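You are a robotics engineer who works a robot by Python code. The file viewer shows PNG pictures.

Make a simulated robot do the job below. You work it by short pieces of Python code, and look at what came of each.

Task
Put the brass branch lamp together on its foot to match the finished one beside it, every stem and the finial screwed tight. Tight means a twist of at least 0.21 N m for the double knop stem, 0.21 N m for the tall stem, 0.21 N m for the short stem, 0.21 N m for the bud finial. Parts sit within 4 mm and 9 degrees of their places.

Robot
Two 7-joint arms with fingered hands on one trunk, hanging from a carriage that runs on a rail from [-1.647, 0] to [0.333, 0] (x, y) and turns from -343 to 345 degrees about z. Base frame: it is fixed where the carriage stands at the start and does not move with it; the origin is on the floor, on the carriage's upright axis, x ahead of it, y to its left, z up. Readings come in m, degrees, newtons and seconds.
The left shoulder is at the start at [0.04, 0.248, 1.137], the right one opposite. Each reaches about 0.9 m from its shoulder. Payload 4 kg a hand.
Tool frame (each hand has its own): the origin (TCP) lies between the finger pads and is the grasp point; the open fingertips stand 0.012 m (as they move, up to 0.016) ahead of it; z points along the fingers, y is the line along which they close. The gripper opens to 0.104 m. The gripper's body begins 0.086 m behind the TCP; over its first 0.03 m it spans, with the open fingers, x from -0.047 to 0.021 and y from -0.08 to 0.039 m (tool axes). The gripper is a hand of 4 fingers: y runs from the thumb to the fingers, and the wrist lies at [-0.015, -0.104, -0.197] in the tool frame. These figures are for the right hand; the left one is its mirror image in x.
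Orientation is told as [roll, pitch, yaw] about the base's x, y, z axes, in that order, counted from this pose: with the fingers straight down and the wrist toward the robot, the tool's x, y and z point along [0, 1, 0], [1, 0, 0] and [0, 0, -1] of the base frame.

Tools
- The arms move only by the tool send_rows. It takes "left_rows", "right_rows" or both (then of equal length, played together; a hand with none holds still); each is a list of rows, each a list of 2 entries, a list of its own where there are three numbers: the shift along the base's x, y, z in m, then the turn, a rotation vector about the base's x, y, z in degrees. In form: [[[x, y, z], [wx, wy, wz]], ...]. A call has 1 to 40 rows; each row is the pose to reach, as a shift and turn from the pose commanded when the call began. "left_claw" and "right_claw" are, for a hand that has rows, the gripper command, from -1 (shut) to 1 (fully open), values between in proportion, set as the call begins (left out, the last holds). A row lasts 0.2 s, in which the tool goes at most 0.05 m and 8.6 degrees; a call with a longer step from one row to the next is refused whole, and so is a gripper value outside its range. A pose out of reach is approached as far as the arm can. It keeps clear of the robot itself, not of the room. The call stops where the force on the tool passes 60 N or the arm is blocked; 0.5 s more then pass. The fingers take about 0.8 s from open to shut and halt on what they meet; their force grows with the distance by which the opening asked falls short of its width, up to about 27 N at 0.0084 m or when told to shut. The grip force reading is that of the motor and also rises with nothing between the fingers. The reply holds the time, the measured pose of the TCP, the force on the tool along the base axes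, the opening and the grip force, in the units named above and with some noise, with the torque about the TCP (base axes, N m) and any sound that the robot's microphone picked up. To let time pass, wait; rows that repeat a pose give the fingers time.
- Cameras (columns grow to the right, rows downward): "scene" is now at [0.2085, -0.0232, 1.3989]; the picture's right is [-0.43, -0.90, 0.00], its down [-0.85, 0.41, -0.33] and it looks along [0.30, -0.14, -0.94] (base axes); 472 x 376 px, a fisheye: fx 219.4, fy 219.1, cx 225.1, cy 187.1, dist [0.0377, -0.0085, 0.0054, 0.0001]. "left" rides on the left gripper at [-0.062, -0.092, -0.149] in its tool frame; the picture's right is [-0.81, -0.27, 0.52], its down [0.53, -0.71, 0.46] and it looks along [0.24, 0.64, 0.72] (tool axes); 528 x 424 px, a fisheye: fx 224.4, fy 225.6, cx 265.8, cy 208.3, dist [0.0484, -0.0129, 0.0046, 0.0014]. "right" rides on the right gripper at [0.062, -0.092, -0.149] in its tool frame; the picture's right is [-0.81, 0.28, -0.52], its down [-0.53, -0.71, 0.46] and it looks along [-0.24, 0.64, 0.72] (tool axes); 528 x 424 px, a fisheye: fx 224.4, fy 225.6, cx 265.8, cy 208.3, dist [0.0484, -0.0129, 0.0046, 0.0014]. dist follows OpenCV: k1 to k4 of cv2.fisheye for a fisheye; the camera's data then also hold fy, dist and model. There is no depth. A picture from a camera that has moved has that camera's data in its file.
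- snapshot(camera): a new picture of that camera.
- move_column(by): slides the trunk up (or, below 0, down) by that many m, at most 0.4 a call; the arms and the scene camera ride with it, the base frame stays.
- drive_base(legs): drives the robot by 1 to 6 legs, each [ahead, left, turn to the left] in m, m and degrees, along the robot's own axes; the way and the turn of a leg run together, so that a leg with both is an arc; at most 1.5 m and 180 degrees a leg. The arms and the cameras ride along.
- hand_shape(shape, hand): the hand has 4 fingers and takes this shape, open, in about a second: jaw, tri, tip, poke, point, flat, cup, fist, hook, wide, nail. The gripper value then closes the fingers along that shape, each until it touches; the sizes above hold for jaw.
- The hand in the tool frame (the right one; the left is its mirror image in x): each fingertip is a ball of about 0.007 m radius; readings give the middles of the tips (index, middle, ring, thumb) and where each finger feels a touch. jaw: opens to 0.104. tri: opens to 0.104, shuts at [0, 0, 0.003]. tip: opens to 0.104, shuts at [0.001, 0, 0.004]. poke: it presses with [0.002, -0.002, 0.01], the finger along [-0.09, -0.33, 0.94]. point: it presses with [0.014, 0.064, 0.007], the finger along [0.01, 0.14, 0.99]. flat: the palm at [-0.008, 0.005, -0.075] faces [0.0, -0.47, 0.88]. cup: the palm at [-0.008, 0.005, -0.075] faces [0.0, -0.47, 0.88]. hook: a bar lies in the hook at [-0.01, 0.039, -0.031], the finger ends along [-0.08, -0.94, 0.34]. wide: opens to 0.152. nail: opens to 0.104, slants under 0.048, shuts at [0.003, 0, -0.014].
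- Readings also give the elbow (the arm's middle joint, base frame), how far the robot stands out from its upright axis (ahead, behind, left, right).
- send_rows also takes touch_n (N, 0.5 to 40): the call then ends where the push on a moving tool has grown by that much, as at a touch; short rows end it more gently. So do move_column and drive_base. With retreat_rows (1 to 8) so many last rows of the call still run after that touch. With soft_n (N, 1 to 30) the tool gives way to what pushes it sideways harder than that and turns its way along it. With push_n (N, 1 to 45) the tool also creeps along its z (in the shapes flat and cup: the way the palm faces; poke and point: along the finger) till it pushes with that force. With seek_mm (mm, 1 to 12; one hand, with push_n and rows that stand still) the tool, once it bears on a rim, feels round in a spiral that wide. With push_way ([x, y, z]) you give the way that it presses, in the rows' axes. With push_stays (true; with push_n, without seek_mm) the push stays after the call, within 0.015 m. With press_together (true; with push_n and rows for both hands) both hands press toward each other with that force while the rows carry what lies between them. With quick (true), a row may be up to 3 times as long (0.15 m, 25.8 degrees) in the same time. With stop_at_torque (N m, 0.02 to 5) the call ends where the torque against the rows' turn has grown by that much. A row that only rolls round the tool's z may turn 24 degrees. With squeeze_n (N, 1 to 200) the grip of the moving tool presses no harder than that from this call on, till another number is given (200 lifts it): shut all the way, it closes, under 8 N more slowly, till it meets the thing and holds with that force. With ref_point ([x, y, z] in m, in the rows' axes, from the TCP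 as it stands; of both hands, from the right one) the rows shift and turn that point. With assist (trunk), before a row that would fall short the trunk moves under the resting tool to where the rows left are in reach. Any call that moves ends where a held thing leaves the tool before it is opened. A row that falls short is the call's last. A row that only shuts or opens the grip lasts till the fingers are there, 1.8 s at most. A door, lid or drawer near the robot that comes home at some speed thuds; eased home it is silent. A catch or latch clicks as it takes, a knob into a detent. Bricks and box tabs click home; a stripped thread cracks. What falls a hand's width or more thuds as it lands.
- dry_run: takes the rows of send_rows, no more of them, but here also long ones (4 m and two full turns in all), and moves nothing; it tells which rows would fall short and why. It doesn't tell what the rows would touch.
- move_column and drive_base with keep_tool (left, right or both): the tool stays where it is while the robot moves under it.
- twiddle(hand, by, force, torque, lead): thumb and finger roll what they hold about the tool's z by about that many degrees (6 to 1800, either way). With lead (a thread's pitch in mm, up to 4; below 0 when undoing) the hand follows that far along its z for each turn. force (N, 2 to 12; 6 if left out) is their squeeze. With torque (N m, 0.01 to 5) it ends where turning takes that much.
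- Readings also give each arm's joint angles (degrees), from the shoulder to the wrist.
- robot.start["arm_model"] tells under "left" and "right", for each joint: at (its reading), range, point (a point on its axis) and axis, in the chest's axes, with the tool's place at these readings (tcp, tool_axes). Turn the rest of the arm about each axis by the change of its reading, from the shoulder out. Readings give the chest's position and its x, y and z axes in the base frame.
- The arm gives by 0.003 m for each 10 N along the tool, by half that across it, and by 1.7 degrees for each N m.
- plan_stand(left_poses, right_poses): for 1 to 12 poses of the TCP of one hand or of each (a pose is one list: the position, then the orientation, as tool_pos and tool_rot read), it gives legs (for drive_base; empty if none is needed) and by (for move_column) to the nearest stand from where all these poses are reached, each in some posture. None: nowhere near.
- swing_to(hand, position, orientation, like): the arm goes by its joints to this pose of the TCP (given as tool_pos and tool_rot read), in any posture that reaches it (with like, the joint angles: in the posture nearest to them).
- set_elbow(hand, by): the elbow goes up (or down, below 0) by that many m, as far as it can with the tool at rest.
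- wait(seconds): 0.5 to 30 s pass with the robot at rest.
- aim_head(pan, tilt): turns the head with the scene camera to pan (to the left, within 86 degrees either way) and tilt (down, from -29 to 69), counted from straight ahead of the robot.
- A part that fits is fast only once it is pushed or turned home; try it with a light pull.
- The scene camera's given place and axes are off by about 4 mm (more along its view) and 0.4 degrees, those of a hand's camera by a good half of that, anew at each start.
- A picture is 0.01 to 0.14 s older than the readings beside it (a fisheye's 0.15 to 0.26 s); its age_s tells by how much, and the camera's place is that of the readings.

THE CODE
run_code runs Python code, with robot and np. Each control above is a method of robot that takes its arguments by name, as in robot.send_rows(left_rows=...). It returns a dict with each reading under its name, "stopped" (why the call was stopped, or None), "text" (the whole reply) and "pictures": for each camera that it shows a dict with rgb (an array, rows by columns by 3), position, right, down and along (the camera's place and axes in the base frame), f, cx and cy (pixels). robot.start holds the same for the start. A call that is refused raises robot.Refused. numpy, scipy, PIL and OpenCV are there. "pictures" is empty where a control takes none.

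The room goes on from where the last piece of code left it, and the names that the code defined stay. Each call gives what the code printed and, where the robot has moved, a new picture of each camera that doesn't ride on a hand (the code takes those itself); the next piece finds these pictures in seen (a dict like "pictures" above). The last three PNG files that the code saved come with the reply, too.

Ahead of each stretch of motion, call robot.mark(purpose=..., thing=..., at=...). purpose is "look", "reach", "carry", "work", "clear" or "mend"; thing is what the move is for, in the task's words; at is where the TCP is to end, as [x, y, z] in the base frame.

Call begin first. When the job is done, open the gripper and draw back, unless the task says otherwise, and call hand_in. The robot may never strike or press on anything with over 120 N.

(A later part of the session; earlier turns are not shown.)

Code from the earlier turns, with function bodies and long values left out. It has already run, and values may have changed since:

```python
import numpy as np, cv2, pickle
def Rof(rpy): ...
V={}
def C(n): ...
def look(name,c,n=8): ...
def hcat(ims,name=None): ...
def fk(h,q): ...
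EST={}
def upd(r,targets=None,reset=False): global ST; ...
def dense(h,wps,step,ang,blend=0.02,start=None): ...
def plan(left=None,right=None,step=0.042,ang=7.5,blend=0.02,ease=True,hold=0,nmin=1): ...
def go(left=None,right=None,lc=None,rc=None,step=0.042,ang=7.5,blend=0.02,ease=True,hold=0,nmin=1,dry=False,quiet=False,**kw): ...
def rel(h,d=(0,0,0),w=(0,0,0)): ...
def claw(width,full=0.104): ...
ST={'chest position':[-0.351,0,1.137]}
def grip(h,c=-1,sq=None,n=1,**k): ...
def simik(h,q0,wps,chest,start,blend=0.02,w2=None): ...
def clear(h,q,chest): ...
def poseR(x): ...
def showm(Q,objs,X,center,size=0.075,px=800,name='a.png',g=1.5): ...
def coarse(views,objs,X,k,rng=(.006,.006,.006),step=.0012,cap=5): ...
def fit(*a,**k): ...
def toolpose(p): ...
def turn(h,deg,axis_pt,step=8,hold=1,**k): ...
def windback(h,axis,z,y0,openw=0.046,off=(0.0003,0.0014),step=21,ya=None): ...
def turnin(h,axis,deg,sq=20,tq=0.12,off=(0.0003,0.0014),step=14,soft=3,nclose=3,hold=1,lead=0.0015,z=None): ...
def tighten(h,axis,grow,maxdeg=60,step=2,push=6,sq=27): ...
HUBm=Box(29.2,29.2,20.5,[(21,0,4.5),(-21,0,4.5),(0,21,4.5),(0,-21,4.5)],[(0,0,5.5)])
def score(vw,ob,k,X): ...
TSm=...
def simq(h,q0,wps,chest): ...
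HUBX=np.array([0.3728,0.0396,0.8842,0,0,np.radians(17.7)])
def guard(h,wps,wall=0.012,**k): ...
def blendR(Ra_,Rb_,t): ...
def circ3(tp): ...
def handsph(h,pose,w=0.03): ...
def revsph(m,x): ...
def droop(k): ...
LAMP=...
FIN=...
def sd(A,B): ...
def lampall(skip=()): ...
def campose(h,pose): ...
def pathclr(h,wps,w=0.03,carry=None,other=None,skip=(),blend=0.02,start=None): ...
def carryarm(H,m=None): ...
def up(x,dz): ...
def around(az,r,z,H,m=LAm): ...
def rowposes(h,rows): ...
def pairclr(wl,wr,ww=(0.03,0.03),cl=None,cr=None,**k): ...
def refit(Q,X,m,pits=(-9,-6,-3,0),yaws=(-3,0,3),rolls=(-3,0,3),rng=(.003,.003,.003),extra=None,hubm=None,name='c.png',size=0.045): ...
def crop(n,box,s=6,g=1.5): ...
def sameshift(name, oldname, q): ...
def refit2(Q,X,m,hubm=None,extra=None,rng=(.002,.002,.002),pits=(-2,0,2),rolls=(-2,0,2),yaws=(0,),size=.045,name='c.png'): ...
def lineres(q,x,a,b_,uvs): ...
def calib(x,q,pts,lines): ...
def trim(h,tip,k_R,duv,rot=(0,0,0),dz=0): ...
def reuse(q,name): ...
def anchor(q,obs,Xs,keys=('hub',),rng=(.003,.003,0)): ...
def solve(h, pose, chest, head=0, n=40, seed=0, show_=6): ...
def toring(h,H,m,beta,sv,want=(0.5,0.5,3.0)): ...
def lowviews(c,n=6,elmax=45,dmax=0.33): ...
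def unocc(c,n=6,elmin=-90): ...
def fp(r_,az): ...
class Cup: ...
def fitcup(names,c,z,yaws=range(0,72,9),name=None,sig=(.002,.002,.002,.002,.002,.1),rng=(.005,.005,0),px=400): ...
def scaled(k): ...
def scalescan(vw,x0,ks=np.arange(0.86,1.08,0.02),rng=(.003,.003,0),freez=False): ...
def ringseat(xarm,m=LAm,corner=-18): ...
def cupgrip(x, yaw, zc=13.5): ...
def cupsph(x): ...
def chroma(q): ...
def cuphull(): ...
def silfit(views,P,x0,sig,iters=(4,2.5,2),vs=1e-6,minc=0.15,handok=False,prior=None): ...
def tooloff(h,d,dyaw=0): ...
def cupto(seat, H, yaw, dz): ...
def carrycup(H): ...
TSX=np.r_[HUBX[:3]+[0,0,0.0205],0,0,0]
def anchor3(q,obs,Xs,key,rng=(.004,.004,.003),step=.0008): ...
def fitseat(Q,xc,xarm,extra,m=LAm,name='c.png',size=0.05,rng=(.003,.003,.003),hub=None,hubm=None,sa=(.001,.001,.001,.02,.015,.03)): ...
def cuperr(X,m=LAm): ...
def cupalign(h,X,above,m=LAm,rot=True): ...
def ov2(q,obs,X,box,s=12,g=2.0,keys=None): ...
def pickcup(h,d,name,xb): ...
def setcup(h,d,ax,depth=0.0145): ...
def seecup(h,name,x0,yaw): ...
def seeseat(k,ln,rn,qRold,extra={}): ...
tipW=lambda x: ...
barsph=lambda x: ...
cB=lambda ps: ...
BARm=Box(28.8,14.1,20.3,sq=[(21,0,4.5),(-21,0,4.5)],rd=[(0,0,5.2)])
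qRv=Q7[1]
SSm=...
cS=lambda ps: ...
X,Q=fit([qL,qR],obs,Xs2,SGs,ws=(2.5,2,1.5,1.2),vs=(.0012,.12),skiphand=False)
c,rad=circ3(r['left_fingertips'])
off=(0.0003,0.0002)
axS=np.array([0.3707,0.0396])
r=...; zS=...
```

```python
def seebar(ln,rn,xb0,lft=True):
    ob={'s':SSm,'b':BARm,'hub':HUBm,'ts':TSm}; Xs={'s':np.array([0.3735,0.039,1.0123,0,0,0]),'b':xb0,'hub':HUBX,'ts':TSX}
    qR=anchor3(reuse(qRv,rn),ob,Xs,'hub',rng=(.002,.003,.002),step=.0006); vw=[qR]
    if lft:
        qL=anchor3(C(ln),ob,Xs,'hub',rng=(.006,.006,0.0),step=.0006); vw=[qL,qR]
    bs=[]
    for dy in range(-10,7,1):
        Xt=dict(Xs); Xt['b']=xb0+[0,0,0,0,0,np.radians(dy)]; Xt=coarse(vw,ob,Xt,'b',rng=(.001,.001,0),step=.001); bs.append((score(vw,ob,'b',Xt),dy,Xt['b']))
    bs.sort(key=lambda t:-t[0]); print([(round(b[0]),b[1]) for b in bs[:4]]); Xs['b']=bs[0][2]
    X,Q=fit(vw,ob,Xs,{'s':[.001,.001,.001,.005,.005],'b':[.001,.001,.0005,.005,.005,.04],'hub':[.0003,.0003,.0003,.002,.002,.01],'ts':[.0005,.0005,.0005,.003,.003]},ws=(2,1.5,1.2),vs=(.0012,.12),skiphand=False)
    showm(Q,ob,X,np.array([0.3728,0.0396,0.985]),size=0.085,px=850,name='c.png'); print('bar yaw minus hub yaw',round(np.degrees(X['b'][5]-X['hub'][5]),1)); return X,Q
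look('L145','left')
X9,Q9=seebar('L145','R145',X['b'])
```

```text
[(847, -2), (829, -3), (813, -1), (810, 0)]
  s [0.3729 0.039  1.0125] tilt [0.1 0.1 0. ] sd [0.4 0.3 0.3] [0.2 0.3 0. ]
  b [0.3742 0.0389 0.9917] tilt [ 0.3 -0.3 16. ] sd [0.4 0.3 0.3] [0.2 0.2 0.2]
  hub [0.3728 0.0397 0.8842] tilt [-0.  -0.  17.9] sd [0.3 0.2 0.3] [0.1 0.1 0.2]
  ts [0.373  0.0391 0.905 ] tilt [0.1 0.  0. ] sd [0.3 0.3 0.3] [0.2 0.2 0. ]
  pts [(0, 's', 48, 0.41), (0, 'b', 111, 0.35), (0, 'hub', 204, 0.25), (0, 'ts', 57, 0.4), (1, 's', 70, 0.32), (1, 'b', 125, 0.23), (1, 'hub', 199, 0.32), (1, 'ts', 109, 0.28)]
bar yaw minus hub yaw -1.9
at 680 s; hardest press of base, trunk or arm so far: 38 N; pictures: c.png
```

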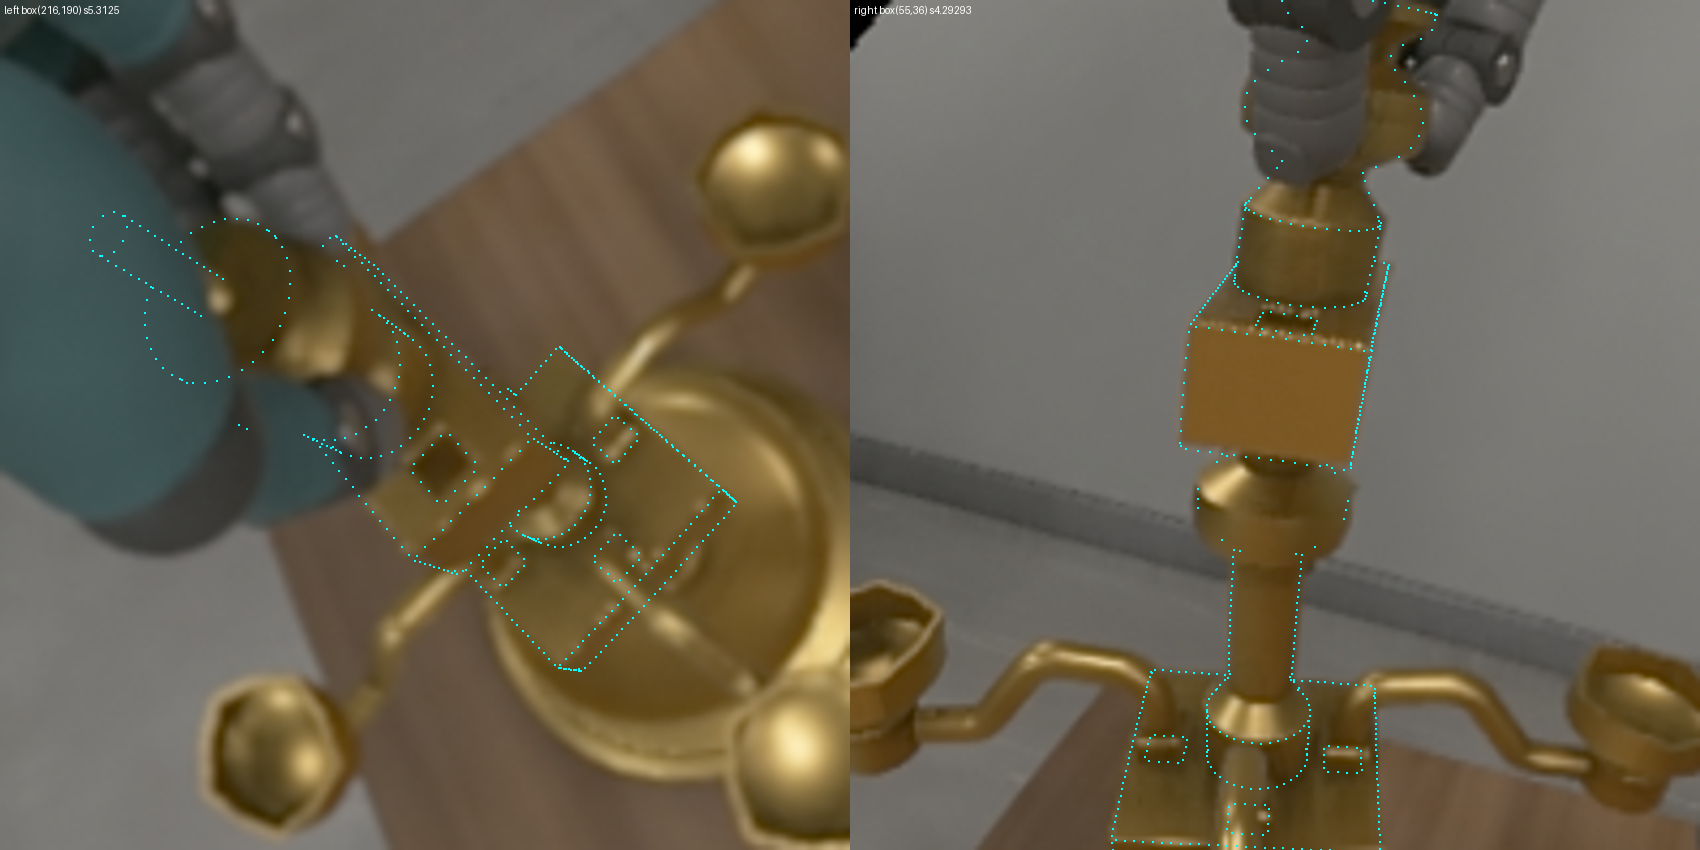

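```python
r=tighten('left',axS,0.19)
r=robot.wait(seconds=0.5); upd(r); print(r['left_torque'],r['left_force'],r['left_tool_rot'])
look('L146','left'); look('R146','right')
X10,Q10=seebar('L146','R146',X9['b'])
```

```text
t 682.9 stopped: stopped in row 7 (left hand): the torque grew by the amount asked; the commanded pose is now the measured one chest [-0.2072, -0.0013, 1.4632]
  left [0.3694, 0.0361, 1.0464] [-0.1, 0.0, -13.9] F [-1.8, -2.1, 1.8] T [-0.01, 0.02, 0.27] w 0.0184 g 27.0 tri q [38.2, 21.7, -56.8, 90.8, 19.0, -67.3, 42.1] elb [0.0437, 0.3435, 1.2276]
  > left_touch: [[-0.006, 0.0108, 0.0038], [0.0092, 0.0135, 0.0035], -, [0.0018, -0.0145, 0.003]]
  > left joints allow a turn about the tool's z of: [120.0, -120.0]
  > stopped in row 7 (left hand): the torque grew by the amount asked; the commanded pose is now the measured one
[0.02, 0.0, 0.26] [-3.5, -2.3, 1.4] [-0.1, 0.0, -13.9]
[(748, -3), (741, -2), (735, -4), (735, 1)]
  s [0.3725 0.0383 1.0127] tilt [-0.3 -0.  -0. ] sd [0.5 0.3 0.3] [0.2 0.3 0. ]
  b [0.3755 0.0392 0.9914] tilt [ 0.3 -0.4 11.8] sd [0.4 0.3 0.3] [0.2 0.3 0.3]
  hub [0.3729 0.0398 0.8843] tilt [ 0.  -0.  17.8] sd [0.3 0.2 0.3] [0.1 0.1 0.2]
  ts [0.3729 0.039  0.9048] tilt [ 0.  0. -0.] sd [0.3 0.3 0.4] [0.2 0.2 0. ]
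  pts [(0, 's', 50, 0.5), (0, 'b', 130, 0.29), (0, 'hub', 180, 0.4), (0, 'ts', 65, 0.4), (1, 's', 102, 0.37), (1, 'b', 93, 0.25), (1, 'hub', 198, 0.33), (1, 'ts', 115, 0.37)]
bar yaw minus hub yaw -6.0
at 683 s; hardest press of base, trunk or arm so far: 38 N; pictures: scene, c.png
```

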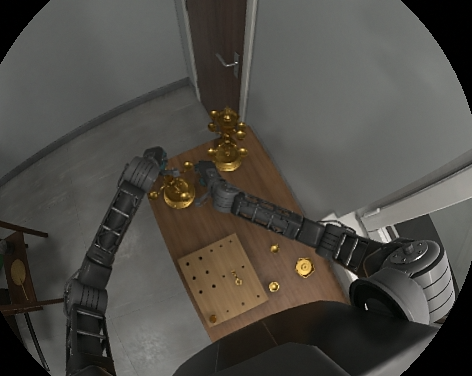

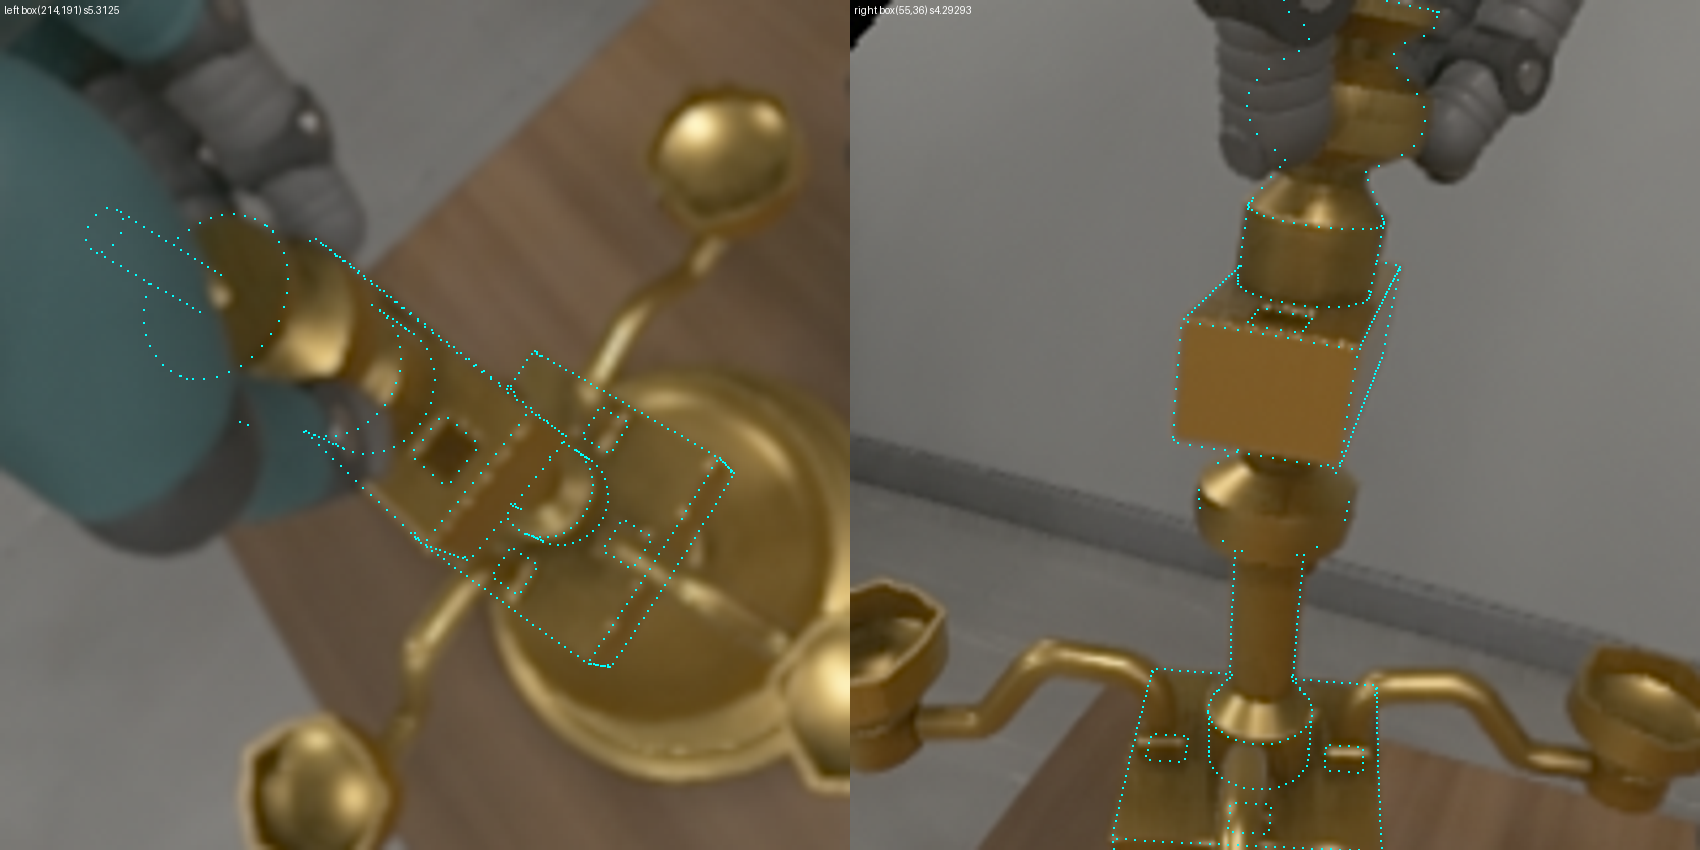

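```python
print(ST['right_fingertips'])
axW=np.array([0.3737,0.0390])
def barpt(u,v,z,yaw=18): a=np.radians(yaw); return np.array([axW[0]+(u*np.cos(a)-v*np.sin(a))/1e3,axW[1]+(u*np.sin(a)+v*np.cos(a))/1e3,z])
LAMP['ss']=revsph(SSm,np.array([0.373,0.039,1.0123]))
LH=np.vstack([handsph('left',(np.array([0.3707,0.0396,1.046]),Rof([0,0,y])),0.022) for y in(-22,-5,14)])
tipsR=np.array(ST['right_fingertips']); g=np.random.default_rng(1); res=[]; chest=np.array(ST['chest position']); Lm=lampall(('bar',)); bs=barsph(np.r_[axW,0.992,0,0,np.radians(18)])
tp=barpt(23,-21,1.002)
for i in range(6000):
    e=g.uniform([20,-60,-50],[85,10,40]); R=Rof(e)
    for fi in(0,1):
        ps=(tp-R@tipsR[fi],R); S=handsph('right',ps,0.023)
        T_=tipsR@R.T+ps[0]; vv=(T_[:,:2]-axW)@np.array([-np.sin(np.radians(18)),np.cos(np.radians(18))])
        oth=[j for j in range(4) if j!=fi]; ob_=sd(np.c_[T_[oth],[.007]*3],bs)
        cl=(sd(S,LH),sd(S,Lm),sd(S,FIN),ob_)
        if min(cl[:3])>0.006 and ob_>0.002: res.append((min(cl[0],cl[1]*1.5,cl[2]),fi,e,cl,ps))
res.sort(key=lambda t:-t[0]); print(len(res))
for t in res[:14]:
    q,m_,a_,e=simq('right',ST['right_joint angles'],[t[4]],chest); print(t[1],np.round(t[2]),np.round(t[3],3),np.round(t[4][0],3),'m%d j6 %d'%(m_,a_),np.round(q),np.round(e[-1],2),np.round(clear('right',q,chest),3))
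```

```text
[[0.0088, 0.0181, 0.0042], [-0.0084, 0.019, 0.0036], [-0.0253, -0.0062, -0.0558], [0.0001, -0.0194, 0.0027]]
566
0 [39. -1. 36.] [0.024 0.016 0.027 0.012] [0.393 0.008 0.999] m36 j6 24 [ 48.  14. -60.  46. 103. -47. -24.] [ 0.08 -0.3   1.26] [ 0.073  0.25  -0.   ]
0 [ 45. -10.  25.] [0.024 0.016 0.026 0.011] [0.39  0.01  0.996] m10 j6 0 [  76.   14. -137.   55.   58.   30.   87.] [ 0.14 -0.31  1.36] [ 0.067  0.214 -0.029]
0 [37.  5. 36.] [0.025 0.016 0.037 0.012] [0.393 0.008 1.002] m33 j6 34 [ 49.  11. -56.  45.  90. -52. -15.] [ 0.09 -0.29  1.26] [0.088 0.269 0.019]
0 [36. 10. 39.] [0.025 0.016 0.044 0.012] [0.394 0.007 1.003] m28 j6 38 [ 52.   6. -54.  36.  87. -59. -18.] [ 0.1  -0.26  1.28] [0.115 0.279 0.024]
0 [37.  9. 36.] [0.026 0.016 0.043 0.012] [0.393 0.008 1.003] m31 j6 37 [ 50.   8. -54.  42.  86. -56. -13.] [ 0.09 -0.27  1.27] [0.1   0.277 0.024]
0 [40.  2. 31.] [0.025 0.016 0.038 0.012] [0.391 0.009 1.   ] m37 j6 28 [ 46.  15. -59.  52.  95. -44. -12.] [ 0.07 -0.31  1.25] [0.063 0.255 0.005]
0 [39.  6. 37.] [0.026 0.015 0.033 0.012] [0.393 0.008 1.002] m32 j6 34 [ 49.   9. -55.  41.  91. -55. -17.] [ 0.09 -0.28  1.27] [0.096 0.267 0.015]
0 [45. -7. 25.] [0.025 0.015 0.026 0.01 ] [0.39  0.01  0.997] m37 j6 3 [ 44.  20. -67.  56. 118. -31. -26.] [ 0.06 -0.33  1.25] [ 0.038  0.221 -0.025]
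0 [44. -5. 24.] [0.025 0.015 0.033 0.01 ] [0.39  0.01  0.997] m37 j6 13 [ 44.  20. -66.  57. 110. -31. -17.] [ 0.06 -0.34  1.25] [ 0.037  0.229 -0.016]
0 [43. -2. 24.] [0.025 0.015 0.038 0.009] [0.389 0.01  0.999] m37 j6 21 [ 44.  19. -62.  58. 100. -34.  -9.] [ 0.06 -0.33  1.24] [ 0.042  0.239 -0.007]
0 [41.  5. 33.] [0.026 0.015 0.031 0.012] [0.392 0.008 1.001] m34 j6 32 [ 47.  12. -55.  46.  93. -51. -14.] [ 0.08 -0.29  1.26] [0.082 0.259 0.009]
0 [40.  8. 39.] [0.026 0.015 0.03  0.012] [0.394 0.007 1.002] m28 j6 35 [ 52.   6. -53.  34.  92. -59. -21.] [ 0.1  -0.26  1.28] [0.116 0.267 0.012]
0 [40.  8. 34.] [0.027 0.015 0.035 0.012] [0.392 0.008 1.002] m32 j6 35 [ 48.  10. -54.  44.  88. -54. -12.] [ 0.09 -0.28  1.26] [0.092 0.267 0.017]
0 [41.  6. 37.] [0.026 0.015 0.025 0.012] [0.393 0.008 1.001] m30 j6 33 [ 50.   8. -54.  37.  95. -56. -20.] [ 0.09 -0.27  1.27] [0.104 0.26  0.008]
at 683 s; hardest press of base, trunk or arm so far: 38 N; pictures: none, as the robot has not moved
```

```python
for e in([30,5,20],[30,8,28],[33,10,30],[28,5,12],[26,8,20],[30,12,20]):
    R=Rof(e); ps=(tp-R@tipsR[0],R); S=handsph('right',ps,0.023); T_=tipsR@R.T+ps[0]
    q,m_,a_,el=simq('right',ST['right_joint angles'],[ps],chest); c,a=campose('right',ps); d=np.r_[axW,1.0]-c
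    print(e,np.round([sd(S,LH),sd(S,Lm),sd(S,FIN),sd(np.c_[T_[1:],[.007]*3],bs)],3),'m%d j6 %d'%(m_,a_),np.round(q),np.round(el[-1],2),np.round(clear('right',q,chest),3),np.round(c,3),round(np.degrees(np.arccos(d@a/np.linalg.norm(d)))))
```

```text
[30, 5, 20] [-0.022  0.015  0.087  0.007] m37 j6 41 [ 41.  17. -55.  67.  60. -45.  20.] [ 0.05 -0.32  1.23] [0.054 0.285 0.05 ] [ 0.322 -0.035  1.17 ] 16
[30, 8, 28] [-0.004  0.016  0.074  0.012] m36 j6 41 [ 45.  14. -55.  58.  69. -51.   6.] [ 0.07 -0.3   1.25] [0.072 0.29  0.046] [ 0.34  -0.042  1.175] 15
[33, 10, 30] [0.01  0.016 0.063 0.013] m34 j6 41 [ 46.  11. -53.  52.  74. -54.   1.] [ 0.08 -0.29  1.25] [0.083 0.287 0.04 ] [ 0.351 -0.048  1.176] 15
[28, 5, 12] [-0.026  0.012  0.104  0.001] m37 j6 42 [ 36.  16. -51.  72.  44. -47.  35.] [ 0.04 -0.32  1.22] [0.057 0.289 0.068] [ 0.314 -0.018  1.171] 16
[26, 8, 20] [-0.019  0.015  0.098  0.007] m37 j6 42 [ 41.  14. -52.  66.  53. -51.  22.] [ 0.06 -0.31  1.23] [0.068 0.298 0.065] [ 0.327 -0.022  1.177] 15
[30, 12, 20] [-0.004  0.015  0.089  0.007] m35 j6 42 [ 42.  12. -50.  62.  58. -54.  20.] [ 0.06 -0.3   1.24] [0.077 0.296 0.058] [ 0.342 -0.028  1.181] 16
at 683 s; hardest press of base, trunk or arm so far: 38 N; pictures: none, as the robot has not moved
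```

```python
R=Rof([35,10,35]); pre=(barpt(22,-34,1.003)-R@tipsR[0],R); print(pre[0])
wr=[(np.array([0.345,-0.075,0.975]),Rof([28,-4,10])),(np.array([0.385,-0.03,1.003]),R),pre]
LH0=handsph('left',EST['left'],0.022)
pathclr('right',wr,0.023,other=LH0); print(sd(handsph('right',pre,0.023),LH))
guard('right',wr); go(right=wr,dry=True)
```

```text
[ 0.3958 -0.0048  1.0046]
right hand-lamp/fin/zmin[/load-lamp/zmin][/other] [0.01  0.025 0.914 0.031] at [0.98 0.89 0.   0.98]
0.030428196457003495
right clr [-0.041  0.188  0.005] q [ 53.  12. -63.  44.  91. -53. -10.] elb [ 0.098 -0.29   1.279] margin j2 35 min|j6| 30
Traceback (most recent call last):
  File "code313", line 5, in <module>
    guard('right',wr); go(right=wr,dry=True)
    ~~~~~^^^^^^^^^^^^
  File "code158", line 5, in guard
    assert cl[0]>wall and cl[1]>0.0 and cl[2]>0.01, 'too close'
           ^^^^^^^^^^^^^^^^^^^^^^^^^^^^^^^^^^^^^^^
AssertionError: too close
at 683 s; hardest press of base, trunk or arm so far: 38 N; pictures: none, as the robot has not moved
```

```python
LHs={y:handsph('left',(np.array([0.3707,0.0396,1.046]),Rof([0,0,y])),0.022) for y in(-25,-14,-4,6)}; LH=np.vstack(list(LHs.values()))
g=np.random.default_rng(2); res=[]
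for i in range(5000):
    e=g.uniform([10,-50,-25],[60,25,45]); R=Rof(e); ps=(tp-R@tipsR[0],R); S=handsph('right',ps,0.023); T_=tipsR@R.T+ps[0]
    cl=(sd(S,LH),sd(S,Lm),sd(S,FIN),sd(np.c_[T_[1:],[.007]*3],bs))
    if cl[0]>0.015 and cl[1]>0.007 and cl[2]>0.06 and cl[3]>0.002: res.append((cl[0],e,cl,ps))
res.sort(key=lambda t:-t[0]); print(len(res))
for t in res[:200:12]:
    q,m_,a_,e=simq('right',ST['right_joint angles'],[t[3]],chest); print(np.round(t[1]),np.round(t[2],3),np.round(t[3][0],3),'m%d j6 %d'%(m_,a_),np.round(q),np.round(e[-1],2),round(e[:,1].min(),3),np.round(clear('right',q,chest),3))
```

```text
129
[47. -5. 13.] [0.025 0.01  0.061 0.003] [0.387 0.013 0.997] m21 j6 4 [  73.   21. -125.   66.   74.   15.   70.] [ 0.13 -0.34  1.35] -0.378 [0.033 0.221 0.002]
[ 45. -10.  15.] [0.022 0.011 0.061 0.006] [0.388 0.013 0.996] m36 j6 0 [  64.   25. -111.   66.   59.   11.   68.] [ 0.11 -0.36  1.32] -0.38 [0.015 0.215 0.003]
[34. 15. 23.] [0.021 0.015 0.071 0.009] [0.389 0.01  1.005] m33 j6 42 [ 44.  10. -49.  55.  66. -57.  13.] [ 0.07 -0.29  1.25] -0.341 [0.088 0.292 0.047]
[40. 15. 13.] [0.02  0.011 0.072 0.002] [0.387 0.013 1.004] m36 j6 42 [ 39.  13. -46.  62.  63. -52.  26.] [ 0.05 -0.3   1.23] -0.338 [0.072 0.279 0.036]
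[33. 20. 29.] [0.02  0.015 0.074 0.013] [0.391 0.009 1.007] m27 j6 42 [ 50.   4. -47.  42.  67. -64.   4.] [ 0.09 -0.25  1.27] -0.339 [0.121 0.3   0.054]
[35.  9. 25.] [0.019 0.015 0.064 0.01 ] [0.39  0.01  1.003] m36 j6 40 [ 44.  14. -53.  57.  73. -50.   8.] [ 0.07 -0.3   1.24] -0.35 [0.071 0.281 0.035]
[31. 22. 35.] [0.018 0.015 0.083 0.013] [0.394 0.008 1.008] m21 j6 42 [ 56.  -1. -48.  29.  69. -67.  -7.] [ 0.11 -0.22  1.3 ] -0.341 [0.153 0.306 0.062]
[36. 24. 25.] [0.018 0.015 0.069 0.011] [0.39  0.01  1.008] m26 j6 42 [ 50.   3. -44.  40.  66. -66.   9.] [ 0.09 -0.25  1.27] -0.336 [0.127 0.298 0.049]
[38. 15. 13.] [0.017 0.011 0.078 0.003] [0.387 0.013 1.005] m35 j6 42 [ 39.  13. -47.  63.  60. -52.  27.] [ 0.05 -0.3   1.23] -0.336 [0.073 0.283 0.042]
[42. 24. 10.] [0.016 0.008 0.069 0.003] [0.386 0.014 1.007] m32 j6 42 [ 39.   9. -41.  58.  60. -59.  31.] [ 0.05 -0.28  1.23] -0.329 [0.091 0.283 0.038]
[25. 20. 34.] [0.015 0.016 0.1   0.013] [0.393 0.009 1.008] m25 j6 42 [ 52.   2. -50.  40.  63. -66.  -0.] [ 0.1  -0.24  1.28] -0.338 [0.134 0.315 0.076]
at 683 s; hardest press of base, trunk or arm so far: 38 N; pictures: none, as the robot has not moved
```

```python
R=Rof([33,17,26]); pre=(barpt(22,-33,1.003)-R@tipsR[0],R); print(pre[0])
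cur=EST['right']
for via in([0.352,-0.062,0.972],[0.348,-0.066,0.968],[0.355,-0.07,0.975]):
  for f in(0.35,0.5,0.65):
    wr=[(np.array(via),blendR(cur[1],R,f)),pre]
    print(via,f); pathclr('right',wr,0.023,other=LH0)
    try: guard('right',wr)
    except AssertionError: pass
```

```text
[ 0.3932 -0.002   1.0071]
[0.352, -0.062, 0.972] 0.35
right hand-lamp/fin/zmin[/load-lamp/zmin][/other] [0.009 0.043 0.914 0.024] at [0.99 0.   0.   0.56]
right clr [0.013 0.188 0.042] q [ 47.   9. -48.  50.  67. -61.   8.] elb [ 0.083 -0.278  1.256] margin j2 32 min|j6| 43
[0.352, -0.062, 0.972] 0.5
right hand-lamp/fin/zmin[/load-lamp/zmin][/other] [0.009 0.043 0.914 0.03 ] at [0.99 0.   0.   0.99]
right clr [0.004 0.188 0.042] q [ 47.   9. -49.  50.  68. -60.   8.] elb [ 0.084 -0.28   1.257] margin j2 32 min|j6| 43
[0.352, -0.062, 0.972] 0.65
right hand-lamp/fin/zmin[/load-lamp/zmin][/other] [0.009 0.043 0.914 0.03 ] at [0.99 0.   0.   0.99]
right clr [-0.     0.188  0.039] q [ 48.  10. -51.  50.  69. -60.   8.] elb [ 0.085 -0.281  1.259] margin j2 33 min|j6| 43
[0.348, -0.066, 0.968] 0.35
right hand-lamp/fin/zmin[/load-lamp/zmin][/other] [0.009 0.043 0.914 0.027] at [0.99 0.   0.   0.59]
right clr [0.01  0.188 0.042] q [ 47.   9. -48.  50.  68. -60.   8.] elb [ 0.083 -0.278  1.256] margin j2 32 min|j6| 43
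[0.348, -0.066, 0.968] 0.5
right hand-lamp/fin/zmin[/load-lamp/zmin][/other] [0.009 0.043 0.914 0.03 ] at [0.99 0.   0.   0.99]
right clr [0.    0.188 0.042] q [ 47.  10. -50.  50.  69. -60.   8.] elb [ 0.084 -0.28   1.258] margin j2 33 min|j6| 43
[0.348, -0.066, 0.968] 0.65
right hand-lamp/fin/zmin[/load-lamp/zmin][/other] [0.009 0.043 0.914 0.03 ] at [0.99 0.   0.   0.99]
right clr [-0.004  0.188  0.037] q [ 48.  10. -51.  50.  70. -59.   8.] elb [ 0.085 -0.282  1.26 ] margin j2 33 min|j6| 43
[0.355, -0.07, 0.975] 0.35
right hand-lamp/fin/zmin[/load-lamp/zmin][/other] [0.009 0.043 0.914 0.028] at [0.99 0.02 0.   0.57]
right clr [0.008 0.188 0.042] q [ 47.   9. -48.  50.  67. -60.   8.] elb [ 0.083 -0.278  1.256] margin j2 32 min|j6| 43
[0.355, -0.07, 0.975] 0.5
right hand-lamp/fin/zmin[/load-lamp/zmin][/other] [0.009 0.042 0.914 0.03 ] at [0.99 0.05 0.   0.99]
right clr [-0.001  0.188  0.042] q [ 47.   9. -50.  50.  68. -60.   8.] elb [ 0.084 -0.28   1.258] margin j2 32 min|j6| 43
[0.355, -0.07, 0.975] 0.65
right hand-lamp/fin/zmin[/load-lamp/zmin][/other] [0.009 0.042 0.914 0.03 ] at [0.99 0.08 0.   0.99]
right clr [-0.005  0.188  0.039] q [ 48.  10. -51.  50.  70. -59.   8.] elb [ 0.085 -0.281  1.259] margin j2 33 min|j6| 43
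at 683 s; hardest press of base, trunk or arm so far: 38 N; pictures: none, as the robot has not moved
```

```python
def evalpath(h,wps,other,w=0.023,skip=()):
    chest=np.array(ST['chest position']); q0=ST[h+'_joint angles']; p,R,_,_=fk(h,np.array(q0)); o=simik(h,q0,wps,chest,(p+chest,R),0.02)
    cl=np.array([clear(h,q,chest) for q,e in o[::2]+o[-1:]]).min(0)
    PP,RR,c=dense(h,wps,0.042,7.5,0.02); L=lampall(skip); oo=[]
    for i in list(range(0,len(PP),6))+[len(PP)-1]:
        S=handsph(h,(PP[i],RR[i].as_matrix()),w); oo.append([sd(S,L),sd(S,other)])
    return cl,np.array(oo).min(0)
g=np.random.default_rng(3); res=[]
for i in range(90):
    via=g.uniform([0.34,-0.075,0.95],[0.40,-0.02,0.99]); e=g.uniform([12,-16,-15],[35,20,25])
    cl,oo=evalpath('right',[(via,Rof(e)),pre],LH0,skip=('bar','ss')); res.append((min(cl[0],oo[0]*1.3,oo[1]*1.3,cl[2]),via,e,cl,oo))
res.sort(key=lambda t:-t[0])
for t in res[:6]: print(*[np.round(x,3) for x in t])
```

```text
0.028 [ 0.349 -0.065  0.971] [17.814 12.981 -0.384] [0.034 0.188 0.042] [0.022 0.021]
0.024 [ 0.343 -0.068  0.97 ] [ 28.333   5.213 -13.522] [0.024 0.188 0.042] [0.023 0.03 ]
0.022 [ 0.373 -0.064  0.97 ] [14.884  1.307  6.45 ] [0.023 0.188 0.042] [0.017 0.028]
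0.021 [ 0.375 -0.069  0.968] [ 20.967   9.439 -11.475] [0.049 0.188 0.042] [0.016 0.028]
0.02 [ 0.388 -0.031  0.986] [23.473  5.946  7.441] [0.035 0.188 0.042] [0.015 0.019]
0.019 [ 0.381 -0.055  0.974] [27.399  8.089  5.922] [0.019 0.188 0.031] [0.015 0.03 ]
at 683 s; hardest press of base, trunk or arm so far: 38 N; pictures: none, as the robot has not moved
```

```python
wr=[(np.array([0.35,-0.067,0.971]),Rof([20,11,-5])),pre]
print(evalpath('right',wr,LH0,skip=('bar','ss'))); guard('right',wr)
rows,tg=plan(None,wr); r=robot.dry_run(**rows); print(r['text'][:200]); assert 'every row' in r['text']
robot.mark(purpose='mend',thing='steady the bar hub, which turned with the short stem',at=[float(v) for v in pre[0]])
r=go(right=wr,step=0.025,ang=6,touch_n=6) if False else go(right=wr,step=0.025,ang=6)
assert not r['stopped']
robot.mark(purpose='mend',thing='ease the short stem to free the bar hub',at=[float(v) for v in EST['left'][0]])
r=turn('left',18,axS,step=6,hold=2,squeeze_n=27)
look('L147','left'); look('R147','right')
hcat([crop('L147',(200,140,400,340),4),crop('R147',(164,108,364,308),4)],'c.png')
```

```text
(array([0.0344, 0.1878, 0.0423]), array([0.0223, 0.0239]))
right clr [0.034 0.188 0.042] q [ 44.   6. -40.  50.  60. -64.   6.] elb [ 0.075 -0.266  1.246] margin j2 29 min|j6| 43
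every row is in reach
right fingertips at the last pose, as now bent (base frame): [[0.406, 0.015, 1.003], [0.41, 0.002, 0.994], [0.419, -0.046, 1.041], [0.375, -0.008, 1.01]]
t 686.8 stopped: None chest [-0.2067, -0.0005, 1.4625]
  right [0.3953, -0.0015, 1.006] [33.4, 17.0, 26.0] F [-0.8, -0.6, -0.2] T [-0.02, 0.0, 0.0] w 0.0234 g 0.0 tri q [44.4, 5.4, -39.5, 48.7, 60.0, -63.8, 5.4] elb [0.0766, -0.2584, 1.247]
  > right joints allow a turn about the tool's z of: [70.0, -30.0]
t 688.2 stopped: None chest [-0.2066, -0.0009, 1.4625]
  left [0.3703, 0.0341, 1.0457] [-0.2, -0.3, 3.5] F [-0.3, -7.4, 0.1] T [-0.05, -0.07, -0.15] w 0.0167 g 26.9 tri q [36.4, 16.3, -55.5, 89.3, 7.4, -77.3, 57.9] elb [0.0391, 0.3139, 1.216]
  > left_mean force: [-1.39, -6.35, -0.32]
  > left_touch: [[-0.0047, 0.0096, 0.0032], [0.0067, 0.0154, 0.0042], -, [0.0066, -0.0149, 0.002]]
  > left joints allow a turn about the tool's z of: [140.0, -50.0]
at 688 s; hardest press of base, trunk or arm so far: 38 N; pictures: scene, c.png
```

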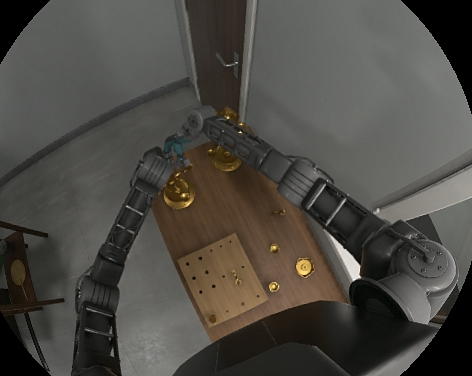

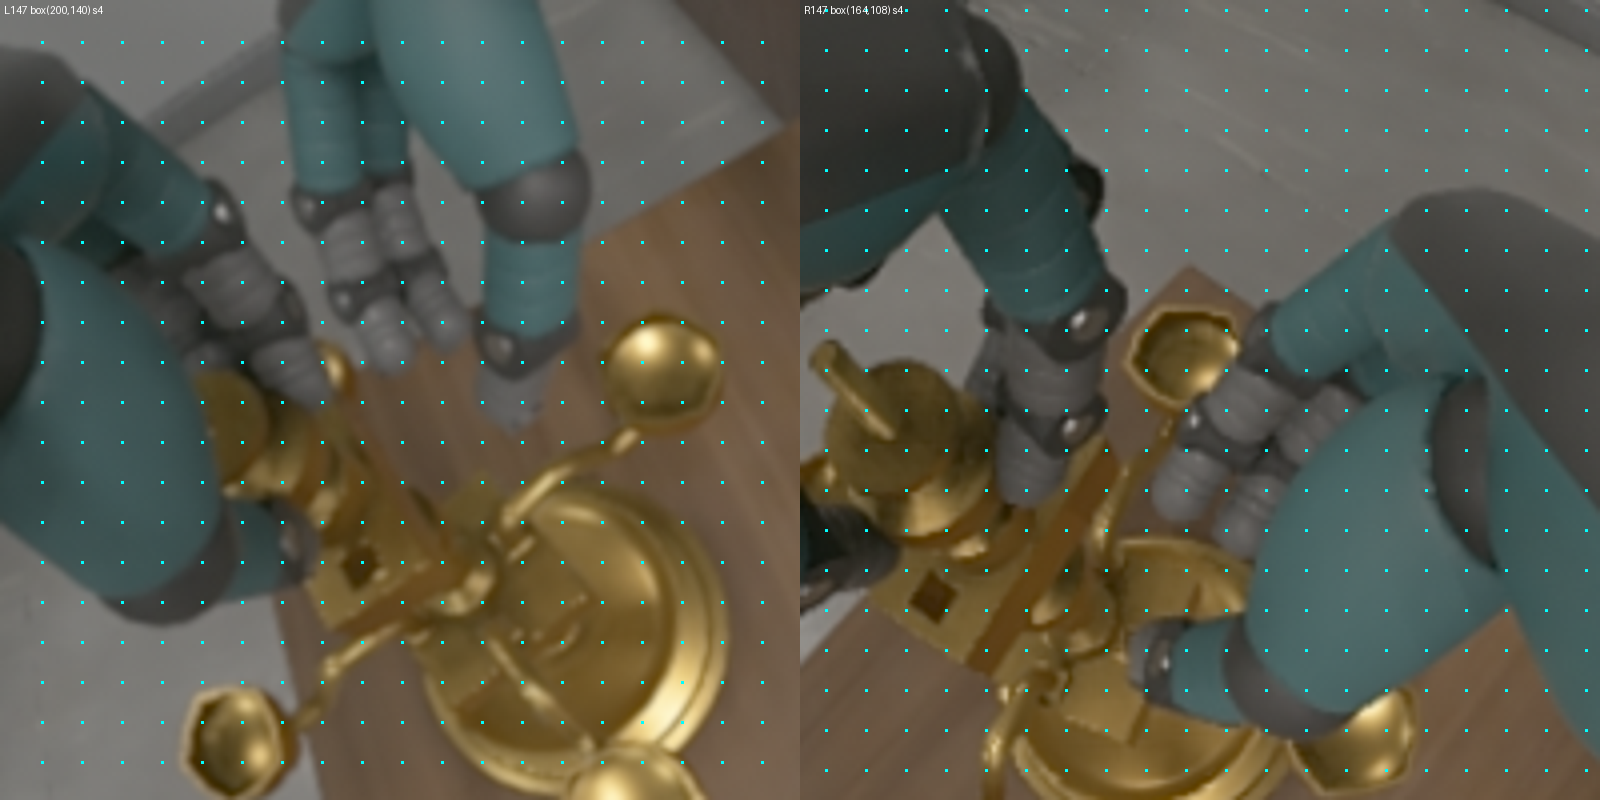

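```python
print(ST['left_fingertips'])
r=grip('left',claw(0.046),n=2)
t=(np.array([0.3707,0.0396,1.0462])-Rof([0,0,-28])@[0.0003,0.0002,0],Rof([0,0,-28]))
r=go(left=[t],hold=2,ang=10)
look('L148','left'); look('R148','right')
def seebar2(ln,rn,xb0,dys=range(-8,9),name='c.png'):
    ob={'s':SSm,'b':BARm,'hub':HUBm,'ts':TSm}; Xs={'s':np.array([0.373,0.039,1.0123,0,0,0]),'b':xb0,'hub':HUBX,'ts':TSX}
    vw=[anchor3(C(n),ob,Xs,'s',rng=(.006,.006,0.0),step=.0006) for n in(ln,rn) if n]; print([np.round(v['position']-C(n)['position'],4) for v,n in zip(vw,(ln,rn))])
    bs=[]
    for dy in dys:
        Xt=dict(Xs); Xt['b']=xb0+[0,0,0,0,0,np.radians(dy)]; Xt=coarse(vw,ob,Xt,'b',rng=(.001,.001,0),step=.001); bs.append((score(vw,ob,'b',Xt),dy,Xt['b']))
    bs.sort(key=lambda t:-t[0]); print([(round(b[0]),b[1]) for b in bs[:4]]); Xs['b']=bs[0][2]
    X,Q=fit(vw,ob,Xs,{'s':[.0005,.0005,.0005,.005,.005],'b':[.001,.001,.0005,.005,.005,.04],'hub':[.0007,.0007,.0003,.002,.002,.02],'ts':[.0007,.0007,.0005,.003,.003]},ws=(2.5,2,1.5,1.2),vs=(.0012,.15),skiphand=False)
    showm(Q,ob,X,np.array([0.3728,0.0396,0.995]),size=0.07,px=850,name=name); print('bar yaw minus hub yaw',round(np.degrees(X['b'][5]-X['hub'][5]),1)); return X,Q
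xb0=np.array([0.3738,0.039,0.992,0,0,np.radians(13)])
X11,Q11=seebar2('L148','R148',xb0)
```

```text
[[-0.0078, 0.0126, 0.0031], [0.0057, 0.0195, 0.0044], [0.0254, -0.0042, -0.0657], [0.0069, -0.0201, 0.0023]]
t 690.5 stopped: None chest [-0.2065, -0.0001, 1.4625]
  left [0.3704, 0.034, 1.0456] [-0.2, -0.5, 3.1] F [0.0, 0.8, 0.2] T [0.0, 0.0, 0.03] w 0.0468 g 0.1 tri q [36.4, 16.2, -55.5, 89.3, 7.4, -77.0, 57.6] elb [0.0391, 0.3139, 1.216]
  > left_mean force: [0.19, -0.06, 0.26]
  > left joints allow a turn about the tool's z of: [140.0, -50.0]
  tips [[-0.0088, 0.0297, 0.0039], [0.0088, 0.0302, 0.0042], [0.0249, -0.0075, -0.056], [0.0, -0.0305, 0.0029]]
t 692.1 stopped: None chest [-0.2066, -0.0001, 1.4625]
  left [0.3709, 0.0429, 1.0457] [0.2, 0.1, -27.6] F [-0.3, -0.2, -0.4] T [0.04, 0.0, 0.01] w 0.0465 g 0.0 tri q [39.5, 24.7, -56.5, 89.8, 30.2, -60.6, 25.5] elb [0.045, 0.3602, 1.2376]
  > left_mean force: [0.02, 0.19, -0.27]
  > left joints allow a turn about the tool's z of: [110.0, -90.0]
[array([ 0.0036, -0.0006,  0.    ]), array([0.0024, 0.0012, 0.    ])]
[(885, 2), (874, 1), (867, 0), (843, 3)]
  s [0.373  0.0391 1.012 ] tilt [-0.  -0.2 -0. ] sd [0.3 0.3 0.4] [0.2 0.2 0. ]
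  b [0.3737 0.0396 0.9922] tilt [ 0.1  0.  13.4] sd [0.3 0.3 0.4] [0.3 0.3 0.3]
  hub [0.3727 0.0398 0.8842] tilt [-0.  -0.  17.2] sd [0.4 0.4 0.3] [0.1 0.1 0.3]
  ts [0.3728 0.0393 0.905 ] tilt [-0. -0.  0.] sd [0.4 0.4 0.5] [0.2 0.2 0. ]
  pts [(0, 's', 81, 0.36), (0, 'b', 120, 0.43), (0, 'hub', 167, 0.3), (0, 'ts', 47, 0.34), (1, 's', 118, 0.34), (1, 'b', 120, 0.28), (1, 'hub', 155, 0.31), (1, 'ts', 60, 0.44)]
bar yaw minus hub yaw -3.8
at 692 s; hardest press of base, trunk or arm so far: 38 N; pictures: scene, c.png
```

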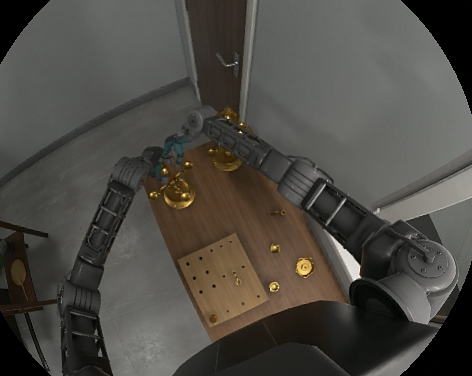

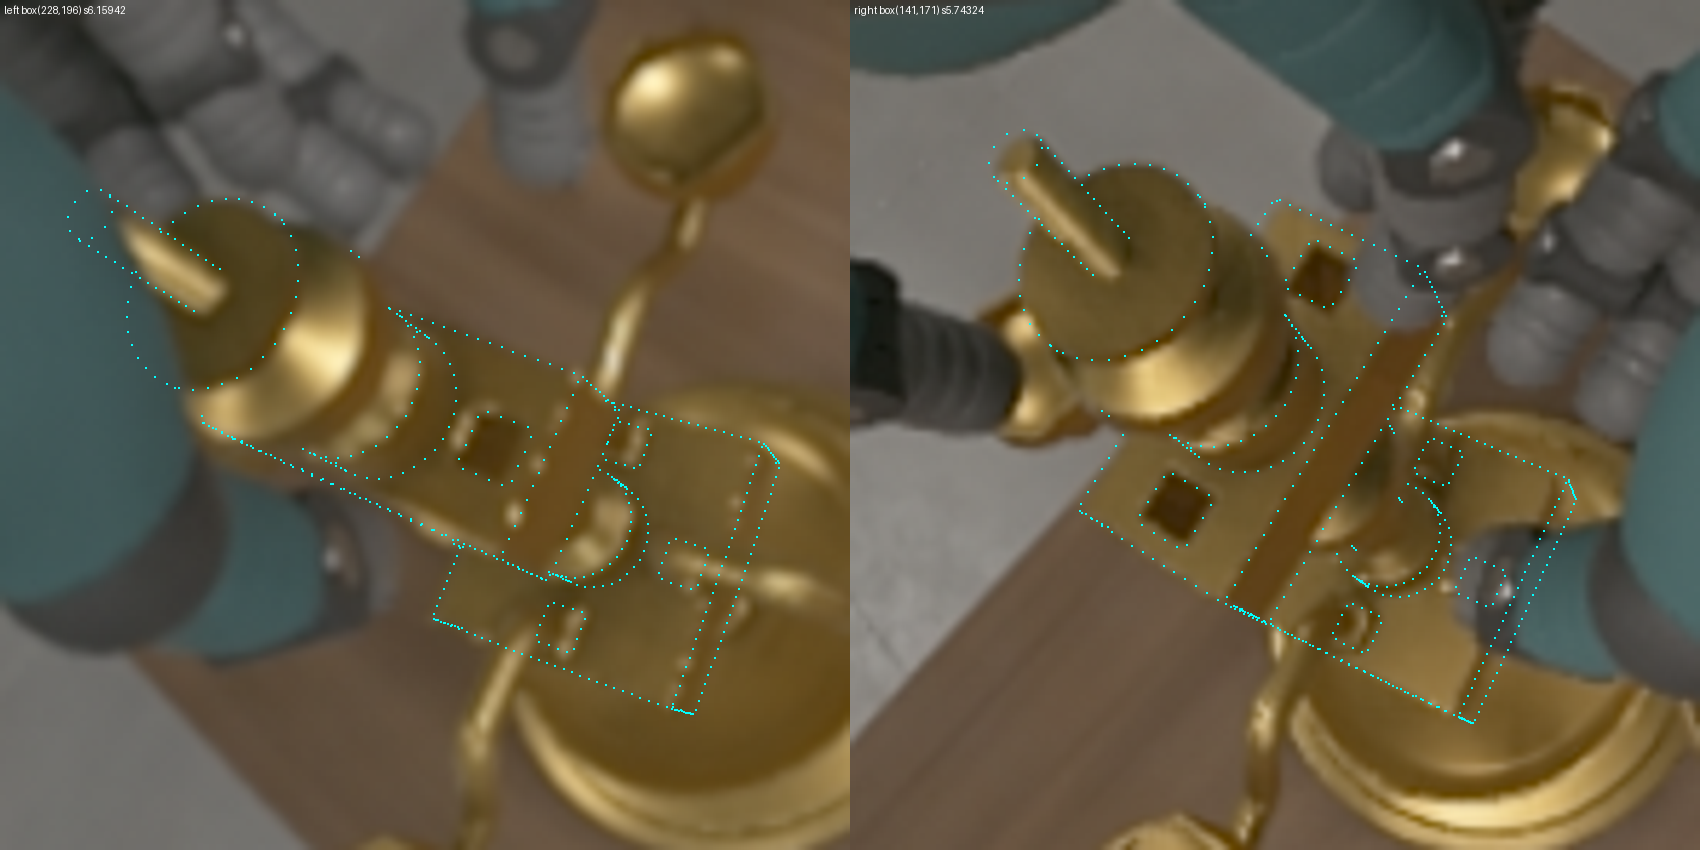

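```python
def intool(name,q,pt):
    tp_,tR=toolpose(V[name]); return tR.T@(np.array(pt)-(q['position']-C(name)['position'])-tp_)
e=intool('L148',Q11[0],X11['s'][:3]+[0,0,0.031]); print(np.round(e*1e3,1))
dW=EST['left'][1]@np.array([e[0]-0.0003,e[1]-0.0002,0]); print(dW, EST['left'][0])
print(np.round(intool('R148',Q11[1],X11['b'][:3]+poseR(X11['b'])@[0.022,-0.0141,0.01])*1e3,1))
```

```text
[-4.2 -0.6  4. ]
[-0.0028 -0.0036 -0.    ] [0.3706 0.0406 1.046 ]
[24.7 16.2 14.2]
at 692 s; hardest press of base, trunk or arm so far: 38 N; pictures: none, as the robot has not moved
```

```python
robot.mark(purpose='mend',thing='regrip the short stem to ease it',at=[0.3705,0.0395,1.046])
r=go(left=[rel('left',[-0.0018,-0.0034,0.0003])],hold=0)
r=grip('left',-1,sq=20,n=3); print(circ3(r['left_fingertips']))
```

```text
t 692.7 stopped: None chest [-0.2065, -0.0002, 1.4625]
  left [0.3698, 0.0408, 1.0475] [-0.1, 0.2, -27.5] F [1.0, -0.1, 1.0] T [-0.02, -0.02, 0.0] w 0.0465 g 0.0 tri q [39.4, 24.4, -56.6, 89.9, 29.8, -60.9, 25.9] elb [0.0433, 0.3569, 1.2356]
  > left joints allow a turn about the tool's z of: [110.0, -90.0]
t 694.4 stopped: None chest [-0.2066, -0.0001, 1.4625]
  left [0.3694, 0.0411, 1.0474] [0.0, 0.3, -27.5] F [-1.4, 1.3, 0.9] T [0.02, 0.01, 0.0] w 0.0231 g 14.1 tri q [39.4, 24.4, -56.6, 90.0, 29.8, -60.9, 25.9] elb [0.0433, 0.3569, 1.2356]
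  > left_mean force: [-0.13, 0.25, 0.27]
  > left_touch: [[-0.0072, 0.0138, 0.0031], [0.0064, 0.0137, 0.0041], -, [0.0002, -0.0147, 0.0024]]
  > left joints allow a turn about the tool's z of: [110.0, -90.0]
  tips [[-0.0097, 0.0181, 0.0035], [0.0088, 0.0187, 0.0042], [0.025, -0.0071, -0.0597], [-0.0008, -0.0199, 0.0022]]
(array([0.1, 0.4]), np.float64(20.3))
at 694 s; hardest press of base, trunk or arm so far: 38 N; pictures: scene
```

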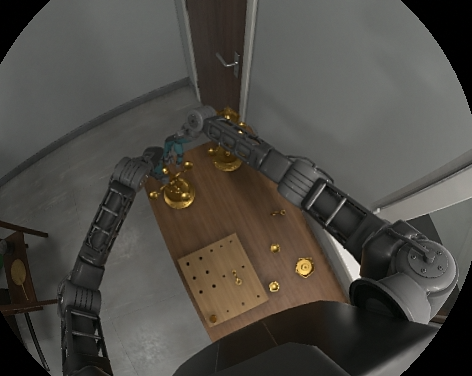

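```python
def ownaxis(h):
    c,_=circ3(ST[h+'_fingertips']); return (EST[h][0]+EST[h][1]@np.r_[c/1e3,0])[:2]
r=turn('left',30,ownaxis('left'),step=6,hold=2,squeeze_n=22); print(circ3(r['left_fingertips']))
look('L149','left'); look('R149','right')
X12,Q12=seebar2('L149','R149',X11['b'])
print(np.round(intool('R149',Q12[1],X12['b'][:3]+poseR(X12['b'])@[0.022,-0.0141,0.01])*1e3,1))
```

```text
t 696.0 stopped: None chest [-0.2067, 0.0, 1.4626]
  left [0.3693, 0.0411, 1.0477] [-0.1, 0.3, 2.5] F [-1.6, 1.0, 1.3] T [-0.02, -0.02, -0.09] w 0.0201 g 22.2 tri q [36.3, 17.1, -54.9, 89.8, 8.8, -77.0, 56.2] elb [0.0378, 0.3171, 1.2174]
  > left_mean force: [-1.59, 1.14, -0.21]
  > left_touch: [[-0.0061, 0.0149, 0.0043], [0.0062, 0.013, 0.0038], -, [0.0003, -0.0148, 0.0037]]
  > left joints allow a turn about the tool's z of: [140.0, -60.0]
(array([-0.7,  0.6]), np.float64(19.6))
[array([ 0.003 , -0.0012,  0.    ]), array([0.0024, 0.0012, 0.    ])]
[(856, 2), (841, 3), (809, 4), (801, 1)]
  s [0.3731 0.039  1.0123] tilt [ 0.5 -0.2  0. ] sd [0.3 0.3 0.4] [0.2 0.2 0. ]
  b [0.3737 0.04   0.9919] tilt [-0.   0.1 15.9] sd [0.3 0.4 0.4] [0.3 0.3 0.3]
  hub [0.3725 0.0396 0.8843] tilt [ 0.   0.  18.9] sd [0.4 0.4 0.3] [0.1 0.1 0.3]
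  ts [0.3732 0.0392 0.9048] tilt [ 0. -0.  0.] sd [0.4 0.4 0.5] [0.2 0.2 0. ]
  pts [(0, 's', 64, 0.36), (0, 'b', 98, 0.39), (0, 'hub', 204, 0.25), (0, 'ts', 67, 0.49), (1, 's', 117, 0.31), (1, 'b', 132, 0.35), (1, 'hub', 153, 0.3), (1, 'ts', 57, 0.51)]
bar yaw minus hub yaw -3.0
[25.3 17.  14.3]
at 696 s; hardest press of base, trunk or arm so far: 38 N; pictures: scene, c.png
```

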